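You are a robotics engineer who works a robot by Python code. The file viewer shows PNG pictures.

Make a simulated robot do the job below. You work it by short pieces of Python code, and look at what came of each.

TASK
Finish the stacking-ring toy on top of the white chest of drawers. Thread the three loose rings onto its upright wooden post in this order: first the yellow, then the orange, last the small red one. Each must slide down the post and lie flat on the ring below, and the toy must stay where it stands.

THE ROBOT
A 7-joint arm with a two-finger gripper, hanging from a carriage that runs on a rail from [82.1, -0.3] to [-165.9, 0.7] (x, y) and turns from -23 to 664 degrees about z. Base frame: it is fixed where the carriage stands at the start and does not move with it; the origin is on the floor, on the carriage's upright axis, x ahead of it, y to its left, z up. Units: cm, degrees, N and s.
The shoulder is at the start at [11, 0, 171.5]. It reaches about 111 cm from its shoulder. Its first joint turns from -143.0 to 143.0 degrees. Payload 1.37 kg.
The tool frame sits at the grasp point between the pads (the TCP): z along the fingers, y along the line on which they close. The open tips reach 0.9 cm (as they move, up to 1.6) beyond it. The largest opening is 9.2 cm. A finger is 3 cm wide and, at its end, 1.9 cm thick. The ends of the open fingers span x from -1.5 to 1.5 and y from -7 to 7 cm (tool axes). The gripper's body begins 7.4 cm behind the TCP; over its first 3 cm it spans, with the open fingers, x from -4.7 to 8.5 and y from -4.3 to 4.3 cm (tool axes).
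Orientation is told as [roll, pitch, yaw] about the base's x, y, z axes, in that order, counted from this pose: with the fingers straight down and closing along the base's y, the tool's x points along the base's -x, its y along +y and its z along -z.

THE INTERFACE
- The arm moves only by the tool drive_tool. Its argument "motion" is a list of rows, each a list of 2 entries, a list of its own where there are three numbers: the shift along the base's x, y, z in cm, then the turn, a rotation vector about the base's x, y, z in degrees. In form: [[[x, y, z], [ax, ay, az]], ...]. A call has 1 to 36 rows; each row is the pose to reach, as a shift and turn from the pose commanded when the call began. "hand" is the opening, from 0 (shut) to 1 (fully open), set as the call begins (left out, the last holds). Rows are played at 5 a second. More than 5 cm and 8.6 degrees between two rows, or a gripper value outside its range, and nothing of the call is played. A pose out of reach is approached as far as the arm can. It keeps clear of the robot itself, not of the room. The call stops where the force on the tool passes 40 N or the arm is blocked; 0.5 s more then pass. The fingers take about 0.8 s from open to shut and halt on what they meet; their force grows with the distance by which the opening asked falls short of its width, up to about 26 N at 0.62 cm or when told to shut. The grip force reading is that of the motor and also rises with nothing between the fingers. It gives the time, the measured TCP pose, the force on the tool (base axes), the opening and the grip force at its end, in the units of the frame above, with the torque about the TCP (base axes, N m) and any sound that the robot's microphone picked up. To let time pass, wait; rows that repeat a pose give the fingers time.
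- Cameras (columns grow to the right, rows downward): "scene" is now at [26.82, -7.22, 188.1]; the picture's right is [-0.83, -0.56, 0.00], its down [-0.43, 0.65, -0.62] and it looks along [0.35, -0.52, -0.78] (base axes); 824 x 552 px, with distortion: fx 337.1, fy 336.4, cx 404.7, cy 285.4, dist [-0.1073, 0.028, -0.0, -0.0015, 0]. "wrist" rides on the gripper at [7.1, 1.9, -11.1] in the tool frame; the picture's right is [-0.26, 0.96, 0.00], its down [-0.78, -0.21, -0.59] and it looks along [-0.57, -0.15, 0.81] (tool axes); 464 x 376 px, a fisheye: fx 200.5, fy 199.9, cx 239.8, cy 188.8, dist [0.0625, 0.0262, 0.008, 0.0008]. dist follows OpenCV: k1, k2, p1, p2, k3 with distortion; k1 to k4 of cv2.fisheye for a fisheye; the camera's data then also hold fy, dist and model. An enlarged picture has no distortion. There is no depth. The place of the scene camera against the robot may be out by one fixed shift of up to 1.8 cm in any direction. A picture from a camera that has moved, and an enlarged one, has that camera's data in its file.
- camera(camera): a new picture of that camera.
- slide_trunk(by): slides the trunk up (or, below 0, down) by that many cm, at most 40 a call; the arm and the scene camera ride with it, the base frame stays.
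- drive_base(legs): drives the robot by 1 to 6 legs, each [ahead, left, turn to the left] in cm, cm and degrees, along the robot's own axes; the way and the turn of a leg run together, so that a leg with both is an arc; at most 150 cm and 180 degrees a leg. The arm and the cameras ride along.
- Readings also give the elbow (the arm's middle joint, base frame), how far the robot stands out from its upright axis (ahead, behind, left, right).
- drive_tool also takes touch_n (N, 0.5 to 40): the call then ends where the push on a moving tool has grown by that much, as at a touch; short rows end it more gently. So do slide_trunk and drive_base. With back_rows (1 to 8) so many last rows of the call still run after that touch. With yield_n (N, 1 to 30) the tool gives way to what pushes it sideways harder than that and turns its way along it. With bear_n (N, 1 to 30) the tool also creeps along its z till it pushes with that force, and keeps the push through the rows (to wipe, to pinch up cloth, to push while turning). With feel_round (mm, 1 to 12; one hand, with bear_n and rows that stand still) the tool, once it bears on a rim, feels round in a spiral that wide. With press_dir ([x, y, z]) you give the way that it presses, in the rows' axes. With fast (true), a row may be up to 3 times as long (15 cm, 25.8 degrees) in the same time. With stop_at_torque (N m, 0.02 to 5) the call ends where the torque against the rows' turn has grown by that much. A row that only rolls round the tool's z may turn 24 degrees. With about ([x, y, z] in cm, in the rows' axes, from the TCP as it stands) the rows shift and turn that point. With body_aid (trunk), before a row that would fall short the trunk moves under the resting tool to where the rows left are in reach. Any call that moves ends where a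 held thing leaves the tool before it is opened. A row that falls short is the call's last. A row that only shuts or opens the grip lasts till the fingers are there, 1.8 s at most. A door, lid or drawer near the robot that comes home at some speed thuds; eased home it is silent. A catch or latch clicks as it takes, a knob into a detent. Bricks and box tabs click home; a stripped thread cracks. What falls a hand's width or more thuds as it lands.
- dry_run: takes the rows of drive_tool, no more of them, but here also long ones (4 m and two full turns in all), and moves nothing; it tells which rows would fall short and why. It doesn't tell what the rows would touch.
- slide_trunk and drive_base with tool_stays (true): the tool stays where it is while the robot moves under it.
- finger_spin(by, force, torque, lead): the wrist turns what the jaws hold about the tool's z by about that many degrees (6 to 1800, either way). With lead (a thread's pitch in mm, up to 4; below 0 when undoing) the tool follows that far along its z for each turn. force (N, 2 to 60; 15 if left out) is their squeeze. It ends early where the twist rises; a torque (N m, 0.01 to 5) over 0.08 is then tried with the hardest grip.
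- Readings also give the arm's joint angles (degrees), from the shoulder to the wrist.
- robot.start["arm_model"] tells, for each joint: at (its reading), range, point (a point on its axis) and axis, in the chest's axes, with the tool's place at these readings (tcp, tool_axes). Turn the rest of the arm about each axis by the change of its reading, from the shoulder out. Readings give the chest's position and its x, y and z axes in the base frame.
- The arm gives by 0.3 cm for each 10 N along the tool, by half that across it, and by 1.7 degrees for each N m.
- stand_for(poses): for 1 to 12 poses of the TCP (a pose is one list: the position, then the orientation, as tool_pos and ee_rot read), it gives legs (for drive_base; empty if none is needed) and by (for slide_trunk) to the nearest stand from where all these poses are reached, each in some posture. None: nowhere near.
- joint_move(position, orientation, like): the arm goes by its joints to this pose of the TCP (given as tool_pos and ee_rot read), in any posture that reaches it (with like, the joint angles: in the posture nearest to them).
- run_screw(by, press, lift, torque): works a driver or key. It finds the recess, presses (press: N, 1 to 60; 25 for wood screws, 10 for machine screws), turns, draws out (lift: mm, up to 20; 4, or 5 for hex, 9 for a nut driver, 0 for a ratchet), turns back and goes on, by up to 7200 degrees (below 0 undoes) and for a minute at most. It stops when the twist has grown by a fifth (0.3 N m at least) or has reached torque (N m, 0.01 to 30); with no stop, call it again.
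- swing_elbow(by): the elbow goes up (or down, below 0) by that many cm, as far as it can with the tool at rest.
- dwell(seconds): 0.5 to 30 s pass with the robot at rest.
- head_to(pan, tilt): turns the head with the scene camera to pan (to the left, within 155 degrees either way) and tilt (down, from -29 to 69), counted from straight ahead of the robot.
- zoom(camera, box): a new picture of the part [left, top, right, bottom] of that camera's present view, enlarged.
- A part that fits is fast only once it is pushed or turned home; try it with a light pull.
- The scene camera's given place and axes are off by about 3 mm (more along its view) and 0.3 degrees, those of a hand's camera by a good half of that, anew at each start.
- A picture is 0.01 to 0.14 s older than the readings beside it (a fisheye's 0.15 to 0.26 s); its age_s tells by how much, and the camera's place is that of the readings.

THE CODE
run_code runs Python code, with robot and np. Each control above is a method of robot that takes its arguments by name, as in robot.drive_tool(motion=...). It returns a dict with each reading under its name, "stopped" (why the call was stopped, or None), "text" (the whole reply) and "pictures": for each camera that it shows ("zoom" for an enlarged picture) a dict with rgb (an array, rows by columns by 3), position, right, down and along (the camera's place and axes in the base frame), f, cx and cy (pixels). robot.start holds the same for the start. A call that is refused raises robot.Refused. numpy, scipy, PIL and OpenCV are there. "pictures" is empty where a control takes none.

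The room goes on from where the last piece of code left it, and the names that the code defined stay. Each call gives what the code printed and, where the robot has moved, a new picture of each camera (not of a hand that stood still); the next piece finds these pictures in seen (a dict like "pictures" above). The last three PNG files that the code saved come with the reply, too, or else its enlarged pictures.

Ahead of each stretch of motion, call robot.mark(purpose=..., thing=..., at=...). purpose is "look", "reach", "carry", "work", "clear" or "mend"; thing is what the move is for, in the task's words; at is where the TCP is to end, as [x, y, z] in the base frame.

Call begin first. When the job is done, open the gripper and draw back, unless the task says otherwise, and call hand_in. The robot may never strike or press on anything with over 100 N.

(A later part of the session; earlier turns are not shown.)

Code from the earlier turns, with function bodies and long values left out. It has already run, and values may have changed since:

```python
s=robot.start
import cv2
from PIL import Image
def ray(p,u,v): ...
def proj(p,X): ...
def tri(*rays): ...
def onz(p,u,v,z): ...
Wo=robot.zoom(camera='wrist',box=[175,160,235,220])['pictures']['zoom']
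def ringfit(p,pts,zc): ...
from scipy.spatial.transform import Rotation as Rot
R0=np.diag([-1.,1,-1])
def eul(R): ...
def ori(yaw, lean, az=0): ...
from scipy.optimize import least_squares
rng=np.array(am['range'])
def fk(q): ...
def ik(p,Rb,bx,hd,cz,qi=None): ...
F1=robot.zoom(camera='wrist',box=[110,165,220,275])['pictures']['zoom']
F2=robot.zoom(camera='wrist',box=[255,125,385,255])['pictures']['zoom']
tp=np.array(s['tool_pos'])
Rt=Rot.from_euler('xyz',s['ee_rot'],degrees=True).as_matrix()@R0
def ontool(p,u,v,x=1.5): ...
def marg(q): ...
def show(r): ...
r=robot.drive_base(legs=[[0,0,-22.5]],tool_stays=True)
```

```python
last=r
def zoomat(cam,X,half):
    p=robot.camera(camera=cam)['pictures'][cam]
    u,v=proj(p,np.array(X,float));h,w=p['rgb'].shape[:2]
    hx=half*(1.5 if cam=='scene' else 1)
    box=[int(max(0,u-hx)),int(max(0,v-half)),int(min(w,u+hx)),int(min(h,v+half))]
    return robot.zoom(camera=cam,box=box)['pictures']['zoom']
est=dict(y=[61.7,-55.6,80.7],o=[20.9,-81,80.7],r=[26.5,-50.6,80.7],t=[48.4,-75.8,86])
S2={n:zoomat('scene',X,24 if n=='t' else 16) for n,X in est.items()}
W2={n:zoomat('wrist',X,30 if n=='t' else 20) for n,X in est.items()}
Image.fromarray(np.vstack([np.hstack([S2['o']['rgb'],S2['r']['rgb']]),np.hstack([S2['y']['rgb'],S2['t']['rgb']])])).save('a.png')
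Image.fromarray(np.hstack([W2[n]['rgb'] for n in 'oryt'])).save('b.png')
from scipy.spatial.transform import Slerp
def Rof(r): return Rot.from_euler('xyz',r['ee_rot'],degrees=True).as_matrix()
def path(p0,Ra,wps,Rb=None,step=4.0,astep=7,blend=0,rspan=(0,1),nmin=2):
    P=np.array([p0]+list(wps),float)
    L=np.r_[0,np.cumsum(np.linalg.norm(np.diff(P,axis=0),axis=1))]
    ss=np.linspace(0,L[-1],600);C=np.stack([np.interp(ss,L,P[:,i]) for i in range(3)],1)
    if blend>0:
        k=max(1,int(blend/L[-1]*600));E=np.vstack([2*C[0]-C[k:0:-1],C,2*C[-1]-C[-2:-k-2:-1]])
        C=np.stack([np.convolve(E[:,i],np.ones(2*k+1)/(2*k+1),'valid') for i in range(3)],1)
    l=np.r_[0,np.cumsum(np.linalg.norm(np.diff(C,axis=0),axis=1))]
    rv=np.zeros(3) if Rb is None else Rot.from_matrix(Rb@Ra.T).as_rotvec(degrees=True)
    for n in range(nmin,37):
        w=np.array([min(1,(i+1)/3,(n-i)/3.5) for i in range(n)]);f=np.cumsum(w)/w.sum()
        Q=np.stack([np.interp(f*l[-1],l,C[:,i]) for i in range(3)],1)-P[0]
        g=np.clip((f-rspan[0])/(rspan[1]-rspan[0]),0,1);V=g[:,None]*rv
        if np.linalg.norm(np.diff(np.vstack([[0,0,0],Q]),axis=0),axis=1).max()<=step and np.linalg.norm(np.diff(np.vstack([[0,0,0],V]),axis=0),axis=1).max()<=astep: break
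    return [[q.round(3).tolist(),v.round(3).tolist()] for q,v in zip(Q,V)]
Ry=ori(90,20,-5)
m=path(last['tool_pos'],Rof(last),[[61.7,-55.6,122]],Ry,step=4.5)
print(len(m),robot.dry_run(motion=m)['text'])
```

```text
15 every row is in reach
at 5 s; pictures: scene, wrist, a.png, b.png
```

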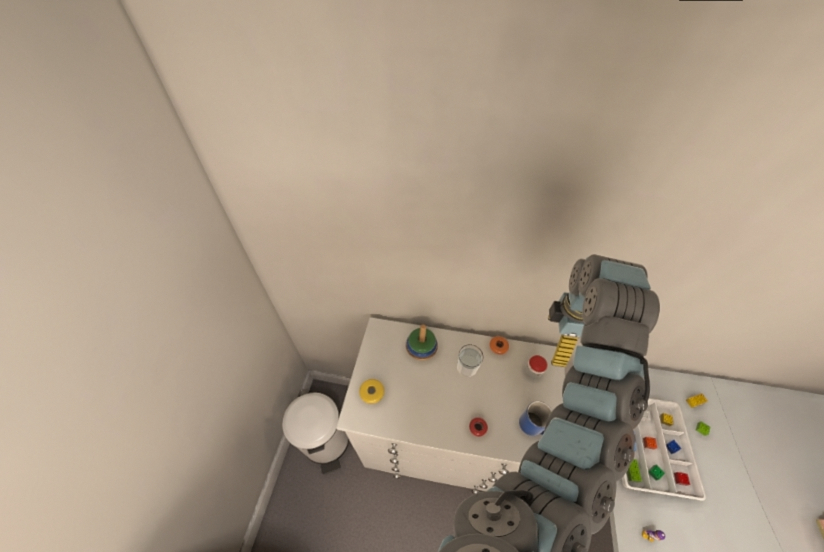

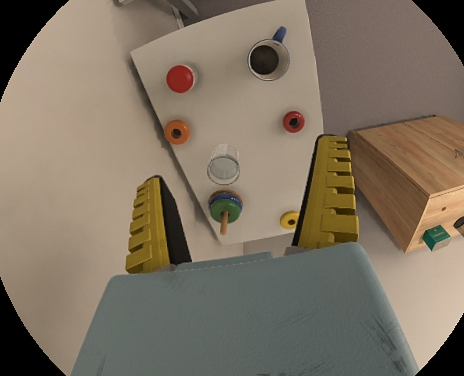

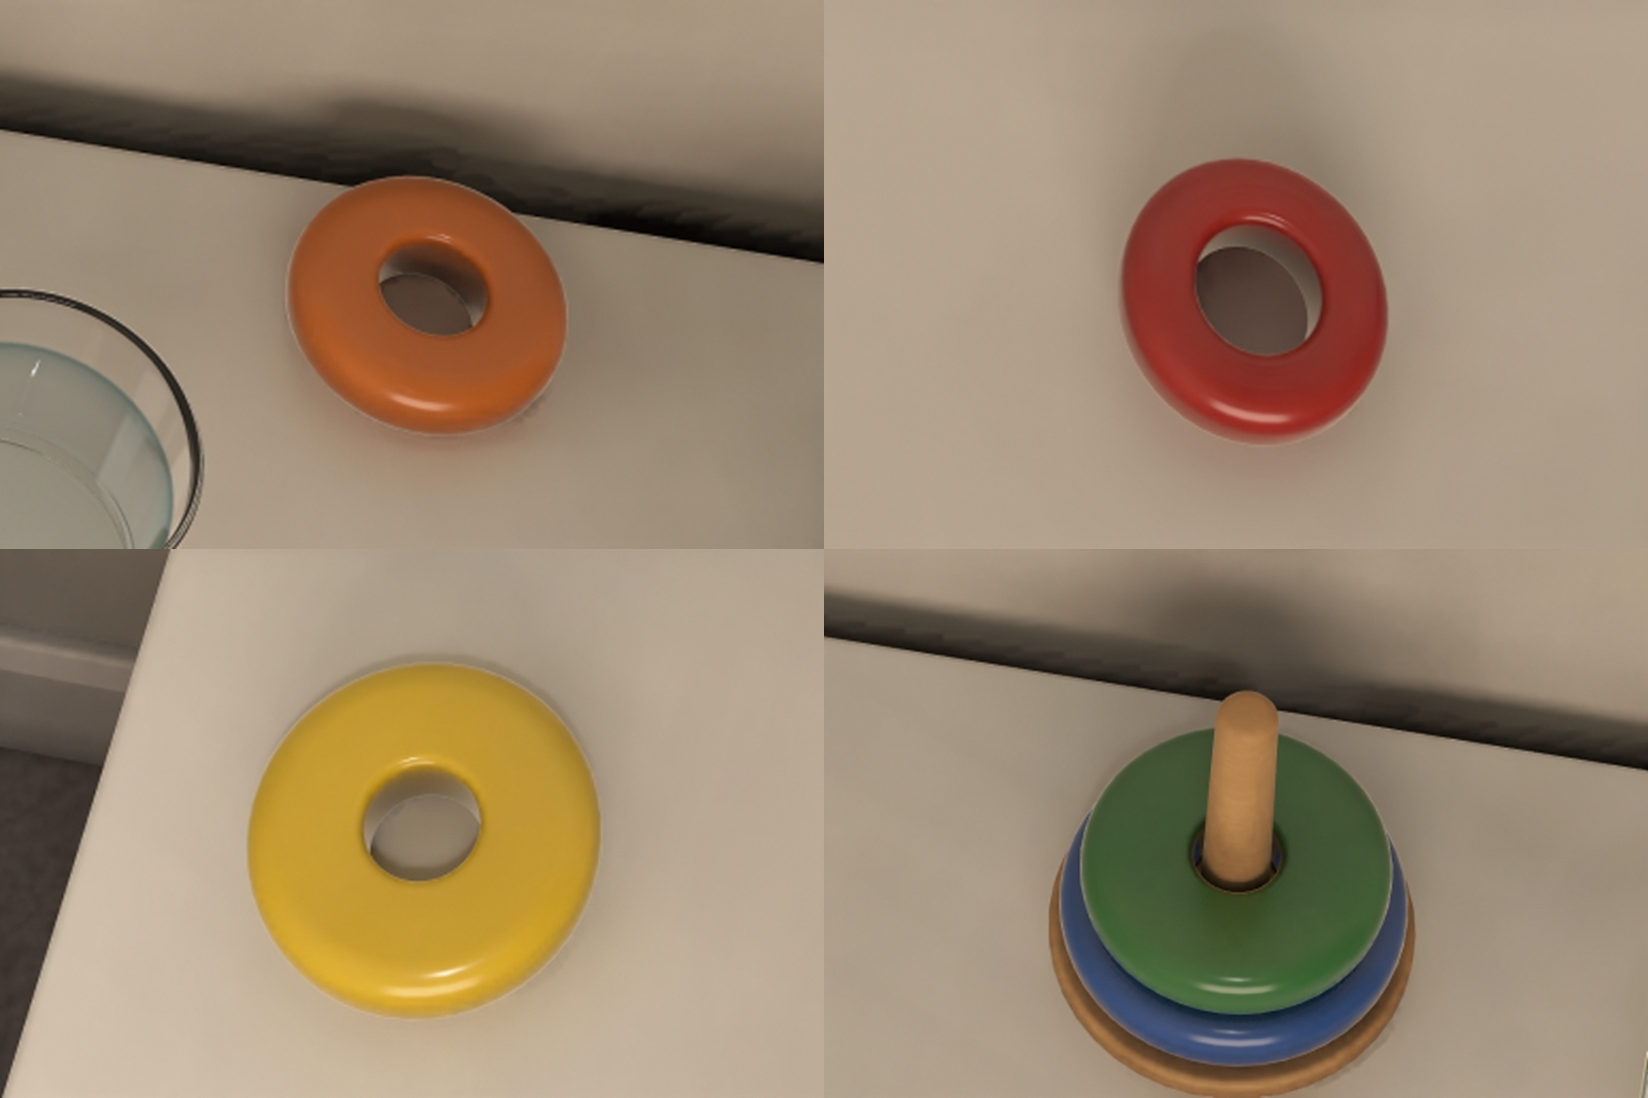

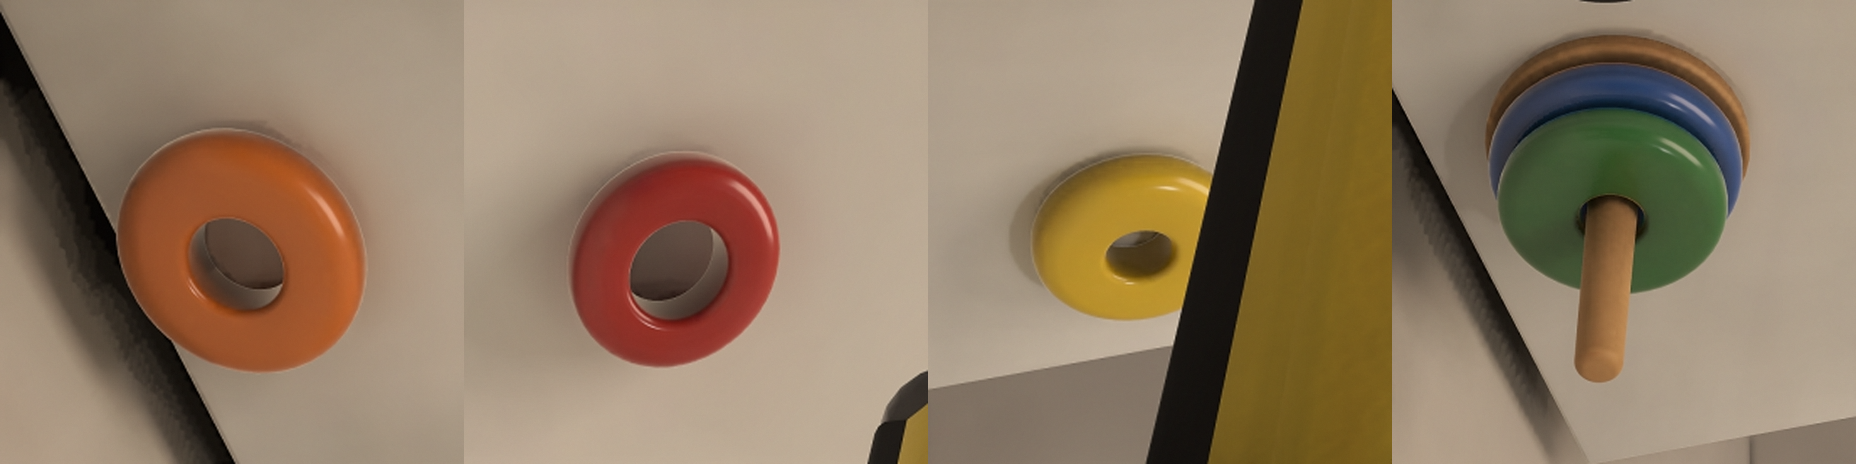

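```python
print('y',tri(ray(S2['y'],424,840-549),ray(W2['y'],1139-928,237),ray(Zy,409,279)))
print('top',tri(ray(S2['t'],1247-824,720-549),ray(W2['t'],1599-1392,360),ray(Zt,1269-824,648-549)))
print('o',tri(ray(S2['o'],427,305),ray(W2['o'],241,250)),tri(ray(Wo,227,250),ray(W2['o'],241,250)))
print('r',tri(ray(S2['r'],1254-824,301),ray(W2['r'],674-464,259)))
last=robot.drive_tool(motion=m,hand=1);show(last)
W3={n:zoomat('wrist',X,32 if n=='t' else 22) for n,X in est.items() if n in 'yt'}
Image.fromarray(np.hstack([W3[n]['rgb'] for n in 'yt'])).save('b.png')
```

```text
y (array([ 61.98, -55.97,  80.06]), [0.42, 0.48, 0.06])
top (array([ 48.51, -76.22,  92.34]), [0.34, 0.44, 0.11])
o (array([ 20.78, -81.04,  80.39]), [0.41, 0.41]) (array([ 20.73, -81.06,  81.29]), [0.01, 0.01])
r (array([ 26.5 , -50.69,  80.04]), [0.45, 0.45])
{'stopped': None, 't': 8.8, 'tool_pos': [61.64, -55.76, 121.97], 'ee_rot': [0.2, 20.1, 85.0], 'contact_force': [-0.2, 0.0, 0.1], 'ft_torque': [-0.03, -0.01, 0.0], 'grip_width': 9.16, 'grip_force': 0.0, 'joint angles': [8.3, 10.3, 32.4, 24.6, 48.0, -38.8, -118.1], 'chest position': [21.31, -0.24, 163.2], 'robot x, y, heading': [21.31, -0.43, -22.9]}
at 9 s; pictures: scene, wrist, b.png
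```

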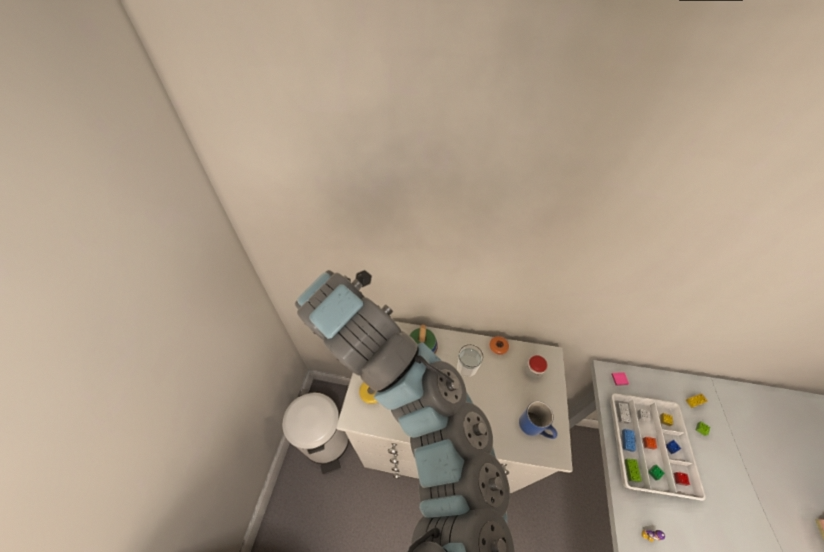

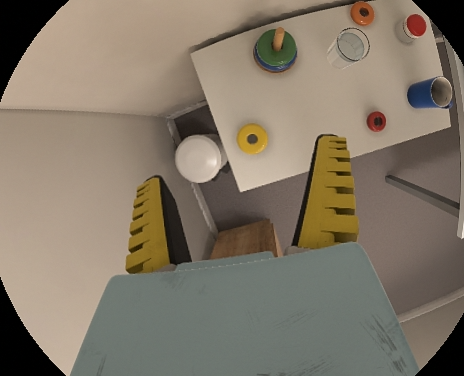

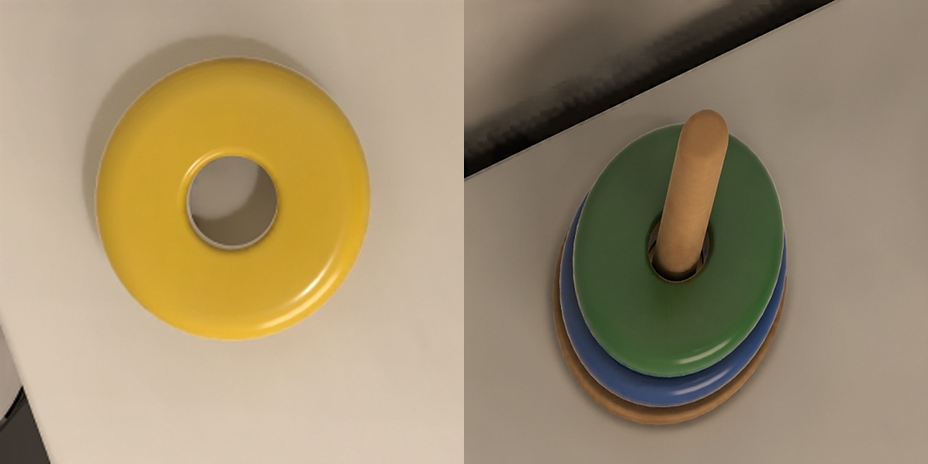

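```python
print(last['elbow'])
print('y',tri(ray(W3['y'],233,199),ray(W2['y'],1139-928,237)))
print('top',tri(ray(W3['t'],705-464,137),ray(W2['t'],1599-1392,360)))
last=robot.slide_trunk(by=-32);show(last)
W4={'y':zoomat('wrist',est['y'],50)}
Image.fromarray(W4['y']['rgb']).save('b.png')
```

```text
[43.48, -36.7, 139.29]
y (array([ 61.42, -56.63,  80.97]), [0.21, 0.21])
top (array([ 48.13, -76.55,  93.07]), [0.17, 0.17])
{'stopped': None, 't': 13.1, 'tool_pos': [61.57, -55.68, 90.18], 'ee_rot': [0.1, 20.1, 84.9], 'contact_force': [0.2, -0.9, -1.2], 'ft_torque': [0.0, 0.06, -0.03], 'grip_width': 9.16, 'grip_force': 0.1, 'joint angles': [10.0, 10.4, 31.0, 25.0, 46.2, -39.3, -118.4], 'chest position': [21.38, -0.14, 131.19], 'robot x, y, heading': [21.32, -0.43, -22.9]}
at 13 s; pictures: scene, wrist, b.png
```

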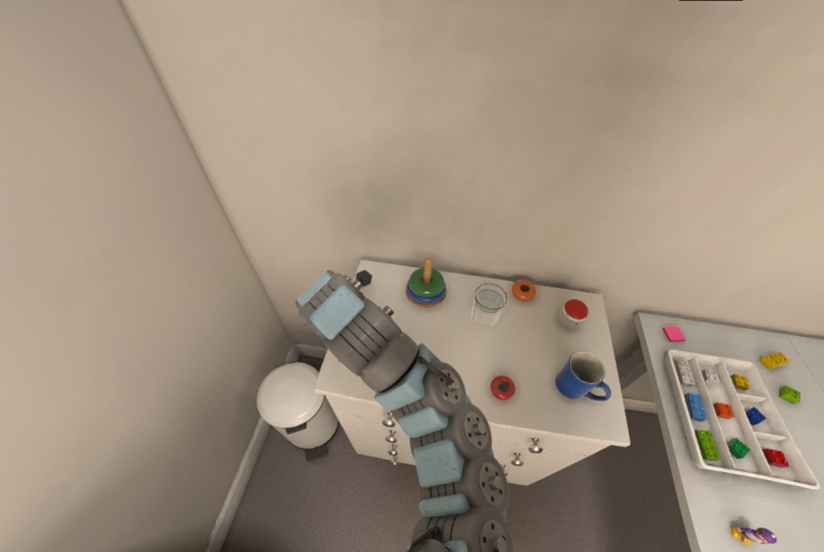

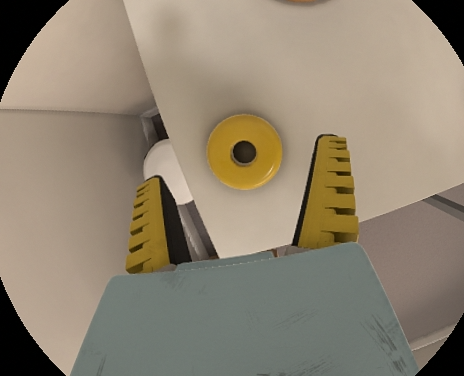

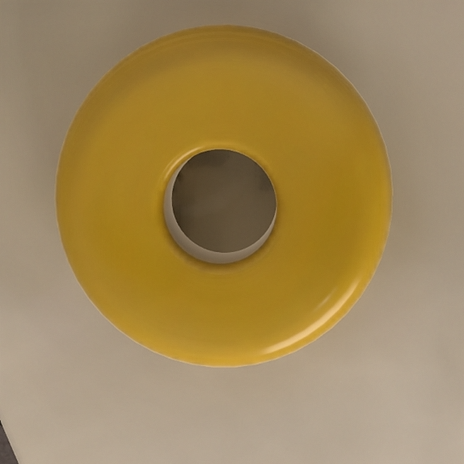

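```python
from scipy.ndimage import map_coordinates,gaussian_filter1d
TH=np.linspace(0,2*np.pi,720,endpoint=False)
def raydist(o,D,c,Rm,Rn=np.eye(3)):
    C=c+Rm*(np.stack([np.cos(TH),np.sin(TH),0*TH],1)@Rn.T)-o
    t=D@C.T
    return np.sqrt(np.maximum((C**2).sum(1)[None]-t**2,0).min(1))
def outline(p,c,Ro,n=72,win=0.25,rr=0.9):
    img=p['rgb'].astype(float);sat=(img.max(2)-img.min(2))/(img.max(2)+1)
    uv=proj(p,np.array(c,float));pts=[]
    for a in np.linspace(0,2*np.pi,n,endpoint=False):
        e=proj(p,np.array(c)+Ro*np.array([np.cos(a),np.sin(a),0]))-uv
        t=np.linspace(1-win,1+win,200);xy=uv+t[:,None]*e
        if xy.min()<0 or xy[:,0].max()>img.shape[1]-1 or xy[:,1].max()>img.shape[0]-1: continue
        v=map_coordinates(sat,xy[:,::-1].T,order=1);g=gaussian_filter1d(v,2.5,order=1)
        pts.append(xy[np.argmin(g)])
    return np.array(pts)
def fitring(views,c,Ro,rr=0.9,fixR=False,win=0.2,draw='b.png'):
    c=np.array(c,float)
    for it in range(2):
        O=[outline(p,c,Ro,win=win if it==0 else 0.1) for p in views]
        RS=[(p['position'],np.array([ray(p,*q)[1] for q in o])) for p,o in zip(views,O)]
        def f(x):
            res=[]
            for i,(o,D) in enumerate(RS):
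                sh=np.r_[x[4+2*i:6+2*i],0]
                res.append(raydist(o,D,x[:3]+sh,(Ro if fixR else x[3])-rr)-rr)
                res.append(sh[:2]/np.linalg.norm(o-c)*2)
            return np.concatenate(res)
        r=least_squares(f,np.r_[c,Ro,np.zeros(2*len(views))],loss='cauchy',f_scale=0.04)
        c=r.x[:3];Ro=Ro if fixR else r.x[3]
    ims=[]
    for p,o in zip(views,O):
        im=p['rgb'].copy()
        for q in o: cv2.circle(im,(int(round(q[0])),int(round(q[1]))),1,(0,255,255),-1)
        ims.append(cv2.resize(im,(int(im.shape[1]*464/im.shape[0]),464)))
    if draw: Image.fromarray(np.hstack(ims)).save(draw)
    print('c',c,'D',round(2*Ro,2),'shifts',r.x[4:],'med',np.median(np.abs(r.fun)).round(3))
    return c,Ro
cy_,Ry_=fitring([W3['y'],W4['y']],[61.4,-56.5,81],4.1)
fitring([W2['y'],W3['y'],W4['y']],[61.4,-56.5,81],4.1)
print('hole',np.linalg.norm(onz(W4['y'],172,201,80.2)-onz(W4['y'],277,201,80.2)))
S4={n:zoomat('scene',X,34 if n=='t' else 20) for n,X in est.items() if n!='y'}
m=path(last['tool_pos'],Rof(last),[[cy_[0],cy_[1],81.7],[cy_[0],cy_[1],90],[48.2,-76.4,97],[48.2,-76.4,86.5]],Ry)
print(robot.dry_run(motion=m)['text'])
```

```text
c [ 61.53 -56.72  81.38] D 8.18 shifts [-0.06 -0.07  0.01  0.01] med 0.003
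c [ 61.5  -56.71  81.4 ] D 8.17 shifts [-0.32  0.1  -0.04 -0.08  0.03  0.  ] med 0.005
hole 2.705497423171741
every row is in reach
at 13 s; pictures: scene, wrist, b.png
```

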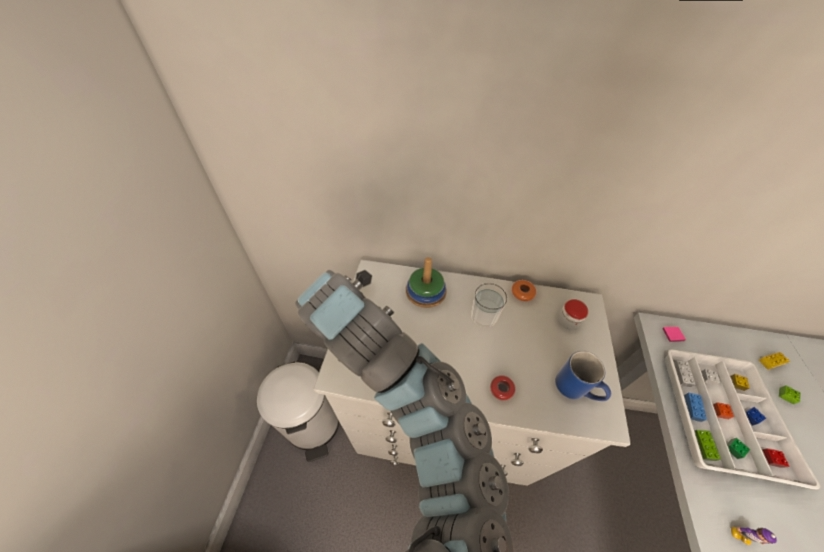

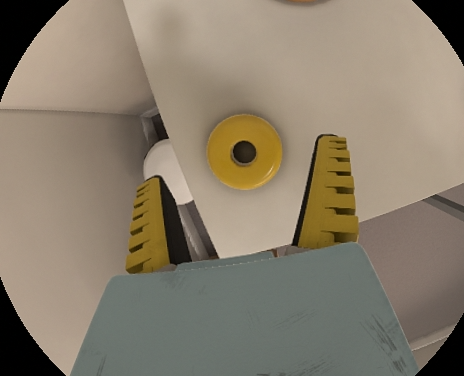

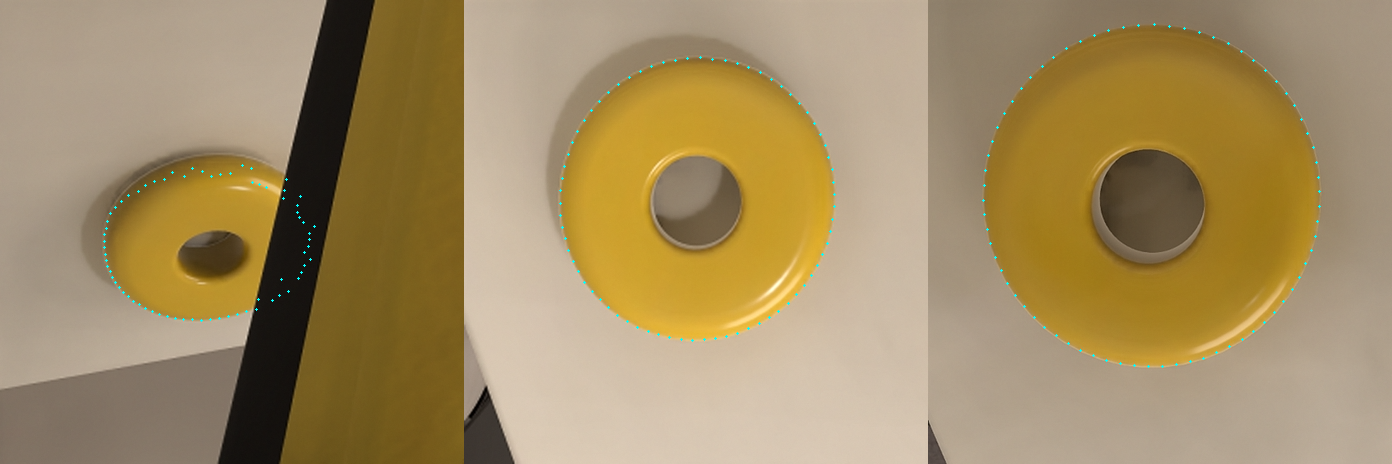

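```python
def go(wps,Rb=None,hand=None,dry=True,pk={},**kw):
    global last
    m=path(last['tool_pos'],Rof(last),wps,Rb,**pk)
    if dry:
        t=robot.dry_run(motion=m)['text']
        if 'every row is in reach' not in t: print(t); raise SystemExit('not in reach')
    if hand is not None: kw['hand']=hand
    last=robot.drive_tool(motion=m,**kw);show(last);return last
robot.mark(purpose='reach',thing='yellow ring',at=[61.5,-56.7,81.7])
go([[61.53,-56.7,85.5],[61.53,-56.7,82.8]],Ry,pk=dict(step=2.2,blend=1.5))
go([[61.53,-56.7,81.7]],pk=dict(step=0.25),touch_n=3)
W5=zoomat('wrist',cy_,80)
fitring([W5],cy_,Ry_,fixR=True);
```

```text
{'stopped': None, 't': 14.7, 'tool_pos': [61.65, -56.74, 82.62], 'ee_rot': [-0.1, 19.7, 85.1], 'contact_force': [-0.1, 0.1, 0.3], 'ft_torque': [0.04, 0.0, -0.02], 'grip_width': 9.16, 'grip_force': 0.1, 'joint angles': [4.5, 8.6, 30.4, 21.8, 41.2, -35.0, -121.6], 'chest position': [21.39, -0.13, 131.19], 'robot x, y, heading': [21.32, -0.43, -22.9]}
{'stopped': None, 't': 16.4, 'tool_pos': [61.42, -56.56, 81.78], 'ee_rot': [-0.1, 19.7, 85.1], 'contact_force': [-0.3, -0.7, 0.6], 'ft_torque': [-0.06, 0.02, 0.0], 'grip_width': 9.16, 'grip_force': 0.0, 'joint angles': [4.3, 8.3, 30.2, 21.6, 40.9, -34.5, -121.5], 'chest position': [21.37, -0.13, 131.19], 'robot x, y, heading': [21.32, -0.43, -22.9]}
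c [ 61.46 -56.68  81.26] D 8.18 shifts [ 0. -0.] med 0.006
at 16 s; pictures: scene, wrist, b.png
```

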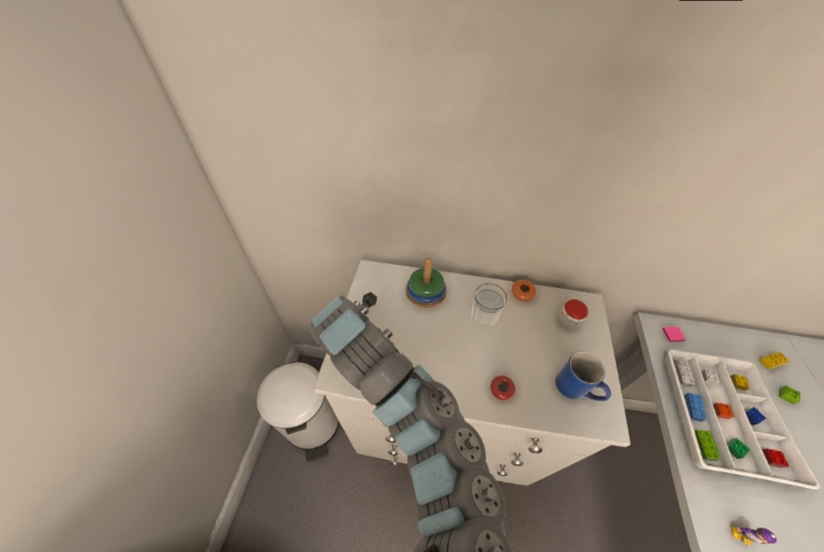

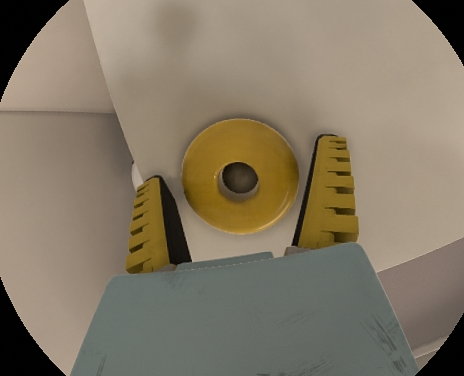

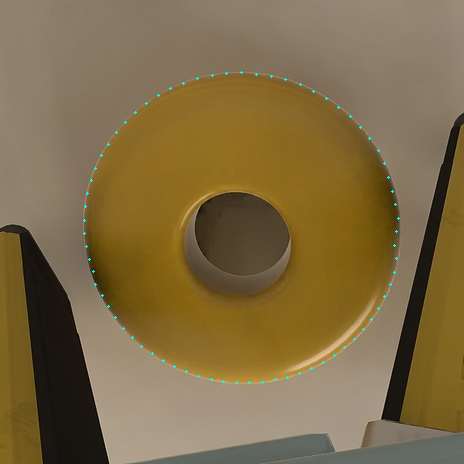

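```python
Z=[[0,0,0],[0,0,0]]
last=robot.drive_tool(motion=[Z],hand=0.77);show(last)
W6=zoomat('wrist',cy_,80)
c6,_=fitring([W6],cy_,Ry_,fixR=True);print(c6-last['tool_pos'])
```

```text
{'stopped': None, 't': 17.6, 'tool_pos': [61.44, -56.55, 81.78], 'ee_rot': [-0.1, 19.7, 85.1], 'contact_force': [0.6, 0.7, 0.4], 'ft_torque': [-0.02, 0.0, 0.02], 'grip_width': 7.84, 'grip_force': 24.8, 'joint angles': [4.2, 8.3, 30.2, 21.6, 40.8, -34.5, -121.5], 'chest position': [21.38, -0.13, 131.19], 'robot x, y, heading': [21.32, -0.43, -22.9]}
c [ 61.4  -56.72  81.43] D 8.18 shifts [-0. -0.] med 0.006
[-0.04 -0.17 -0.35]
at 18 s; pictures: scene, wrist, b.png
```

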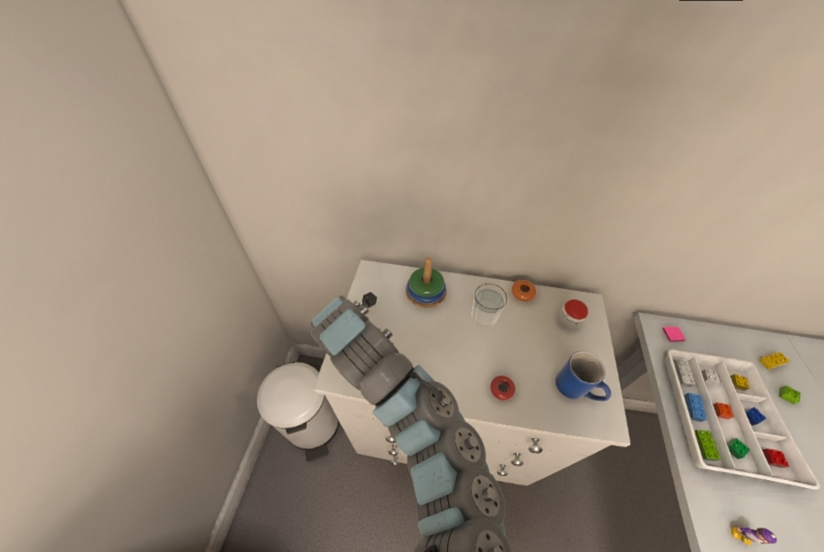

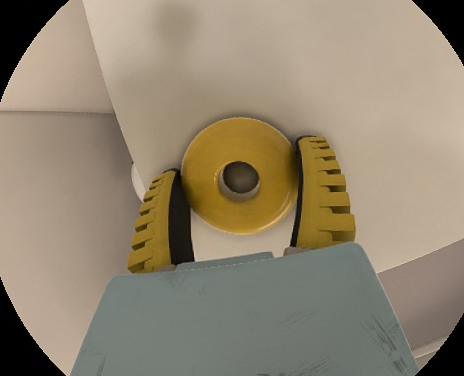

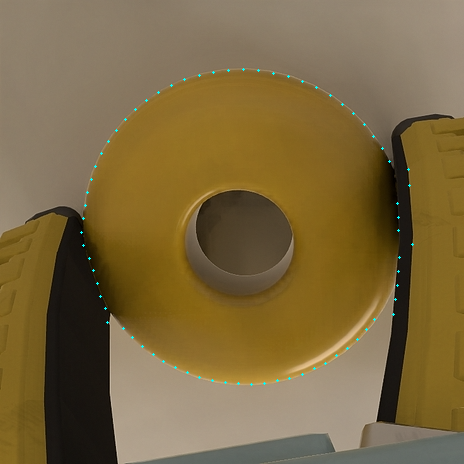

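```python
robot.mark(purpose='carry',thing='yellow ring',at=[48.2,-76.4,86.8])
go([[61.4,-56.6,87],[57,-63.5,98.5],[50,-73.8,99],[48.2,-76.4,97.5]],Ry,pk=dict(step=3.5,blend=3.5))
def ringc(): return np.array(last['tool_pos'])+off
off=c6-np.array([61.44,-56.55,81.78])
W7=zoomat('wrist',ringc(),80)
c7,_=fitring([W7],ringc(),Ry_,fixR=True);print(c7-last['tool_pos'])
W7h=zoomat('wrist',ringc(),32);S7=zoomat('scene',[48.3,-76.3,91],45)
Image.fromarray(W7h['rgb']).resize((928,928),Image.LANCZOS).save('a.png');Image.fromarray(S7['rgb']).save('c.png')
```

```text
{'stopped': 'stopped in row 6: the held thing left the tool; the commanded pose is now the measured one', 't': 19.2, 'tool_pos': [58.37, -61.48, 94.85], 'ee_rot': [0.1, 20.0, 84.9], 'contact_force': [-0.4, 0.6, 0.3], 'ft_torque': [0.0, -0.01, 0.01], 'grip_width': 7.18, 'grip_force': 1.2, 'joint angles': [10.6, 13.4, 32.3, 22.2, 44.1, -39.4, -130.7], 'chest position': [21.33, -0.12, 130.61], 'robot x, y, heading': [21.31, -0.43, -22.9]}
c [ 58.72 -61.06  94.39] D 8.18 shifts [-0. -0.] med 0.138
[ 0.35  0.42 -0.46]
at 19 s; pictures: scene, wrist, b.png, a.png, c.png
```

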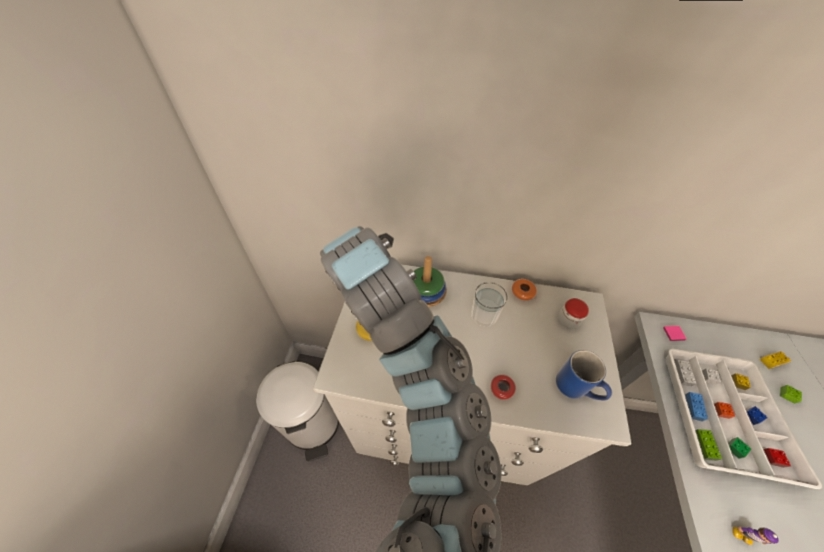

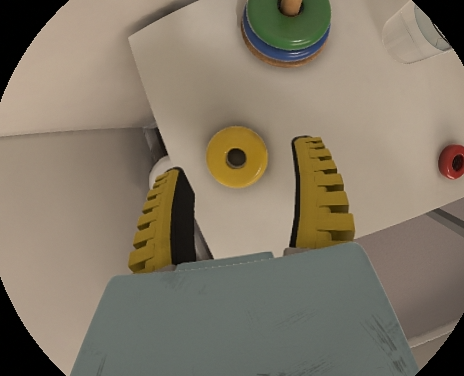

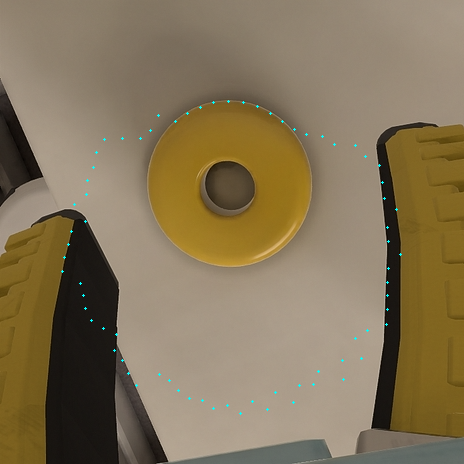

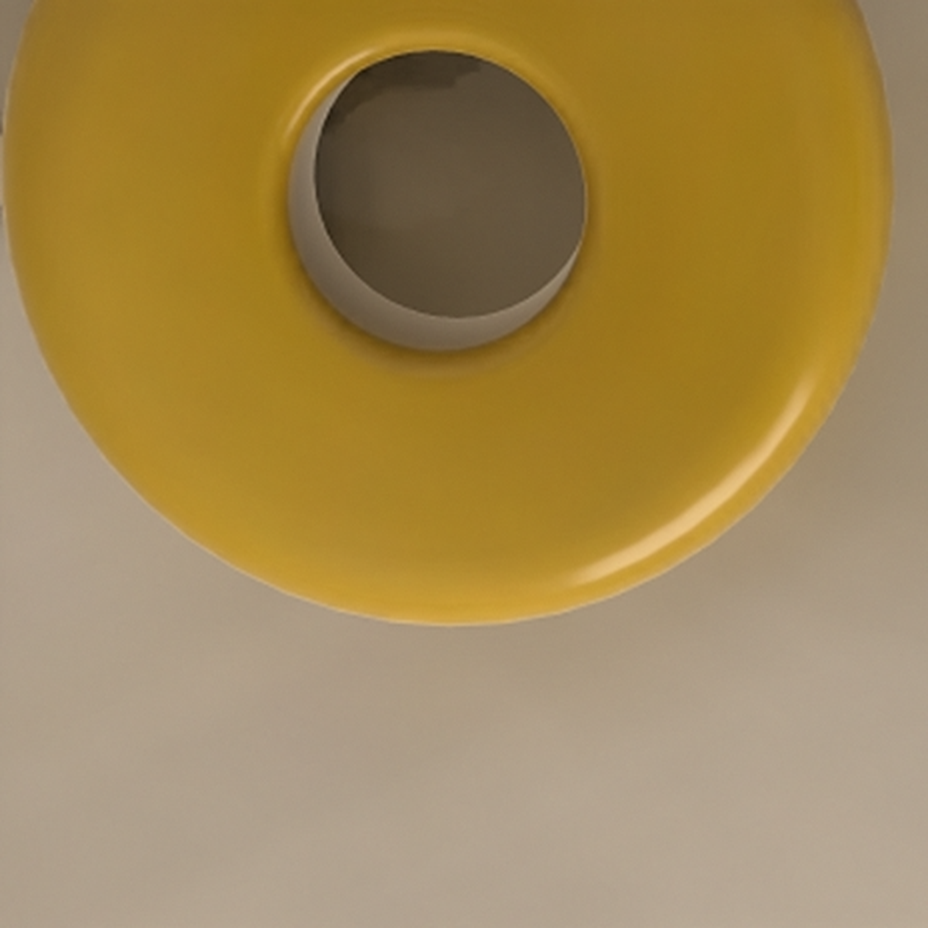

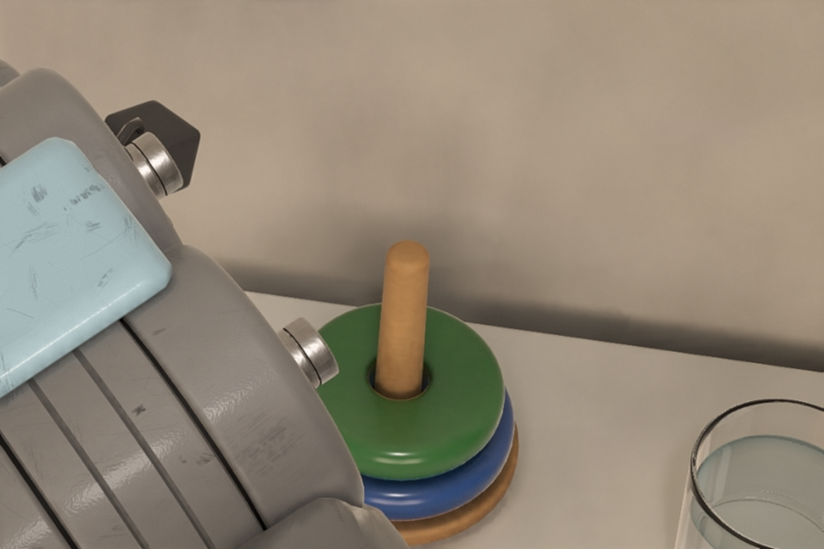

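```python
print(last['text'])
g=onz(W7,229,183,81.3);cy2,_=fitring([W7],g,Ry_,fixR=True,draw=None)
def toolray(p,u,v,pos,e):
    R=Rot.from_euler('xyz',e,degrees=True).as_matrix()@R0
    o,d=ray(p,u,v);return R.T@(o-np.array(pos)),R.T@d
def tx(p,u,v,x,r=None):
    r=r or last
    o,d=toolray(p,u,v,r['tool_pos'],r['ee_rot']);return o+d*(x-o[0])/d[0]
F1=robot.zoom(camera='wrist',box=[140,155,220,235])['pictures']['zoom']
F2=robot.zoom(camera='wrist',box=[265,125,345,205])['pictures']['zoom']
Image.fromarray((255*(np.hstack([F1['rgb'],F2['rgb']])/255)**0.6).astype('uint8')).resize((1856,928),Image.LANCZOS).save('a.png')
r6=dict(tool_pos=[61.44,-56.55,81.78],ee_rot=[-0.1,19.7,85.1]);R6=Rof(r6)@R0
print('ring in tool',R6.T@(c6-r6['tool_pos']))
im=cv2.resize((255*(W6['rgb']/255)**0.6).astype('uint8'),None,fx=3,fy=3,interpolation=cv2.INTER_CUBIC)
for sg in(1,-1):
    q=proj(W6,c6+sg*Ry_*R6[:,1])*3;cv2.circle(im,(int(q[0]),int(q[1])),5,(255,0,0),-1)
Image.fromarray(im).save('b.png')
```

```text
t: 19.2
tool_pos: [58.37, -61.48, 94.85]
ee_rot: [0.1, 20.0, 84.9]
contact_force: [-0.4, 0.6, 0.3]
ft_torque: [0.0, -0.01, 0.01]
grip_width: 7.18
grip_force: 1.2
joint angles: [10.6, 13.4, 32.3, 22.2, 44.1, -39.4, -130.7]
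elbow: [43.37, -38.86, 110.4]
joints allow a turn about the tool's z of: [300.0, -40.0]
trunk travel left (down, up): [-22.4, 35.7]
robot x, y, heading: [21.31, -0.43, -22.9]
stands out: [63.7, 14.0, 10.0, 47.6]
chest position: [21.33, -0.12, 130.61]
chest axes: [[0.9214, -0.3886, -0.0002], [0.3886, 0.9214, 0.0001], [0.0002, -0.0002, 1.0]]
head pan, tilt: [-56.2, 51.5]
stopped in row 6: the held thing left the tool; the commanded pose is now the measured one
c [ 59.95 -61.7   81.33] D 8.18 shifts [0. 0.] med 0.007
ring in tool [0.04 0.03 0.39]
at 19 s; pictures: a.png, b.png
```

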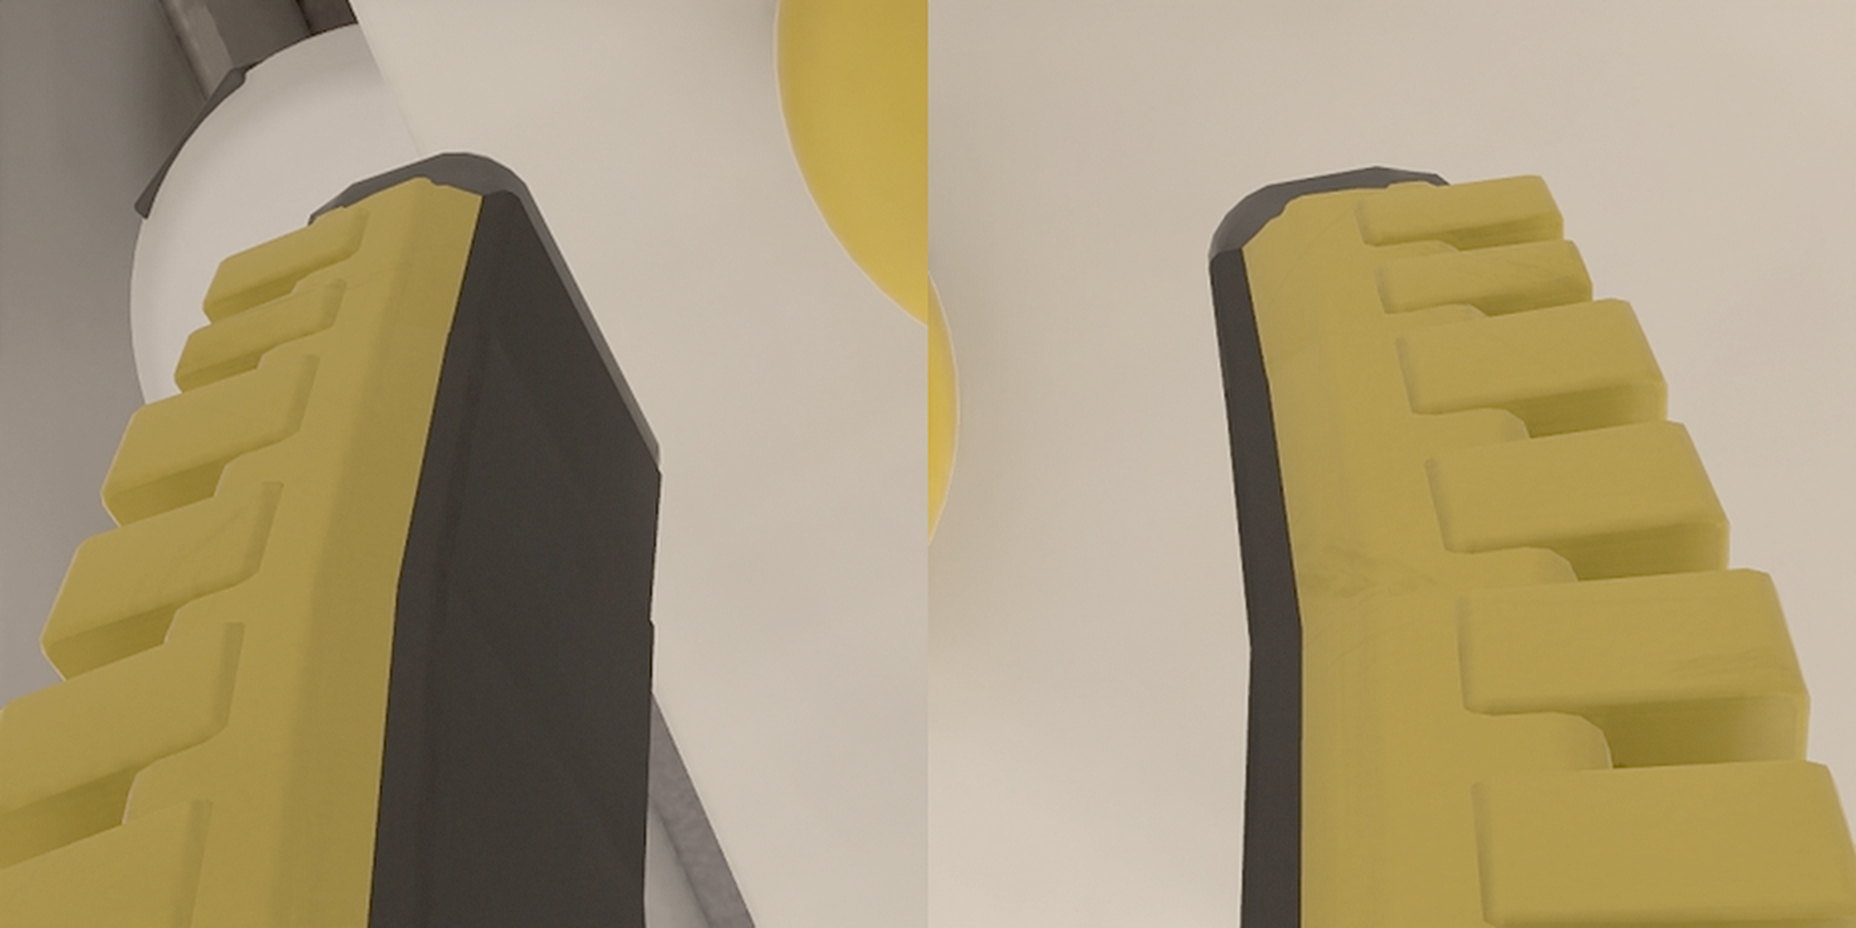

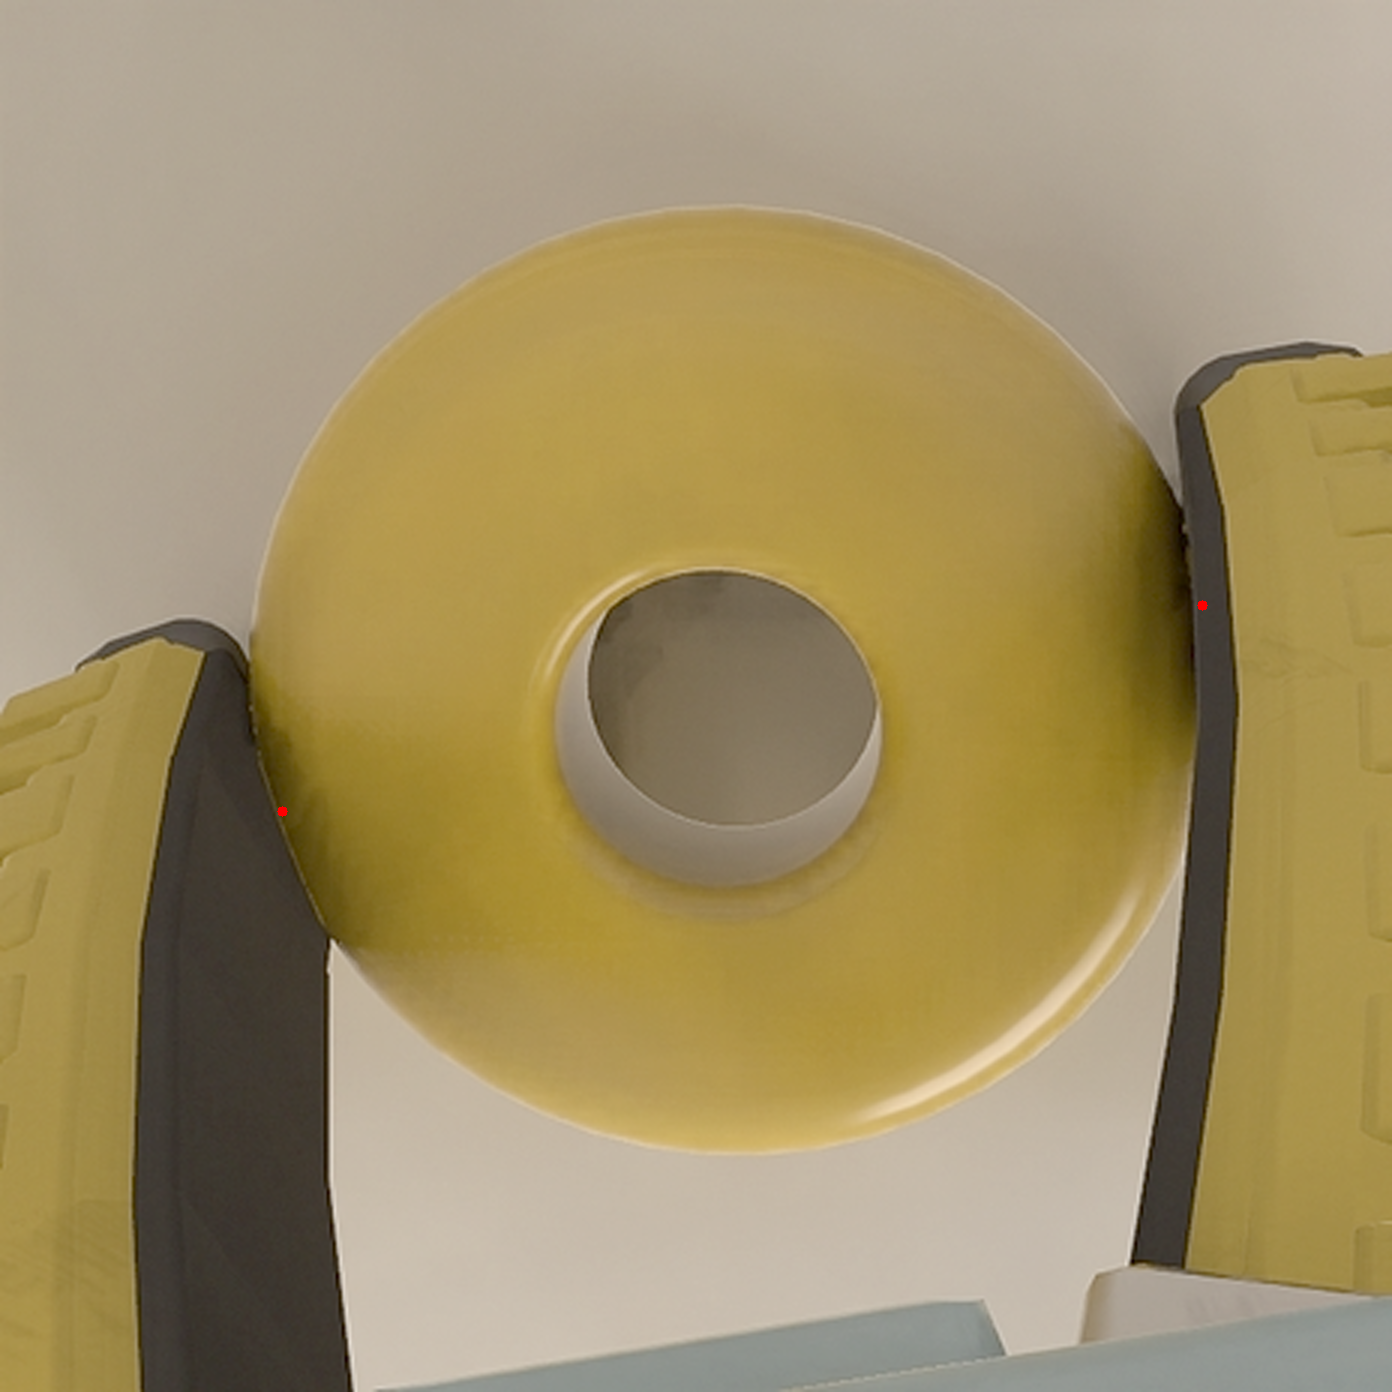

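```python
print('now L near',[tx(F1,u/2,v/2,1.5) for u,v in[(482,197),(450,333),(398,585),(368,925)]])
for w in (1.1,1.25,1.4,1.5):
    print(w,'L tip near',tx(F1,513/2,193/2,w),'far',tx(F1,661/2,475/2,-w),' joint near',tx(F1,490/2,333/2,w),'far',tx(F1,653/2,627/2,-w))
print('now R',[tx(F2,(u-928)/2,v/2,1.5) for u,v in[(1243,248),(1268,385),(1302,630),(1301,925)]])
print('now R pad',[tx(F2,(u-928)/2,v/2,1.3) for u,v in[(1375,167),(1270,185),(1210,262),(1250,650),(1241,925)]])
print('grasp R',[tx(W6,u/3,v/3,1.5,r6) for u,v in[(1200,404),(1222,510),(1238,710),(1222,990),(1186,1265)]])
print('grasp R pad',[tx(W6,u/3,v/3,1.3,r6) for u,v in[(1310,342),(1175,415),(1184,520),(1197,720),(1176,1000)]])
print('grasp L',[tx(W6,u/3,v/3,1.5,r6) for u,v in[(205,653),(175,755),(142,940),(135,1200)]])
```

```text
now L near [array([ 1.5 , -3.87,  0.7 ]), array([ 1.5 , -3.63, -0.94]), array([ 1.5 , -3.24, -3.26]), array([ 1.5 , -2.68, -5.47])]
1.1 L tip near [ 1.1  -4.04  1.47] far [-1.1  -3.77  0.94]  joint near [ 1.1  -3.73 -0.35] far [-1.1  -3.5  -0.76]
1.25 L tip near [ 1.25 -3.89  1.16] far [-1.25 -3.88  1.15]  joint near [ 1.25 -3.58 -0.61] far [-1.25 -3.6  -0.57]
1.4 L tip near [ 1.4  -3.74  0.85] far [-1.4  -3.98  1.37]  joint near [ 1.4  -3.44 -0.87] far [-1.4  -3.7  -0.39]
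1.5 L tip near [ 1.5  -3.64  0.64] far [-1.5  -4.05  1.51]  joint near [ 1.5  -3.35 -1.05] far [-1.5  -3.76 -0.26]
now R [array([1.5 , 4.1 , 0.72]), array([ 1.5 ,  3.85, -0.98]), array([ 1.5 ,  3.47, -3.25]), array([ 1.5 ,  3.01, -5.12])]
now R pad [array([1.3 , 5.18, 1.83]), array([1.3 , 4.53, 1.96]), array([1.3 , 3.95, 1.06]), array([ 1.3 ,  3.27, -3.04]), array([ 1.3 ,  2.82, -4.85])]
grasp R [array([1.5 , 4.37, 1.02]), array([ 1.5 ,  4.11, -0.74]), array([ 1.5 ,  3.6 , -3.12]), array([ 1.5 ,  2.95, -5.34]), array([ 1.5 ,  2.43, -6.84])]
grasp R pad [array([1.3 , 5.54, 2.09]), array([1.3 , 4.23, 1.34]), array([ 1.3,  3.9, -0.4]), array([ 1.3 ,  3.4 , -2.86]), array([ 1.3 ,  2.75, -5.16])]
grasp L [array([ 1.5 , -4.26,  0.89]), array([ 1.5 , -4.04, -0.76]), array([ 1.5 , -3.56, -3.08]), array([ 1.5 , -2.84, -5.39])]
at 19 s; pictures: none, as the robot has not moved
```

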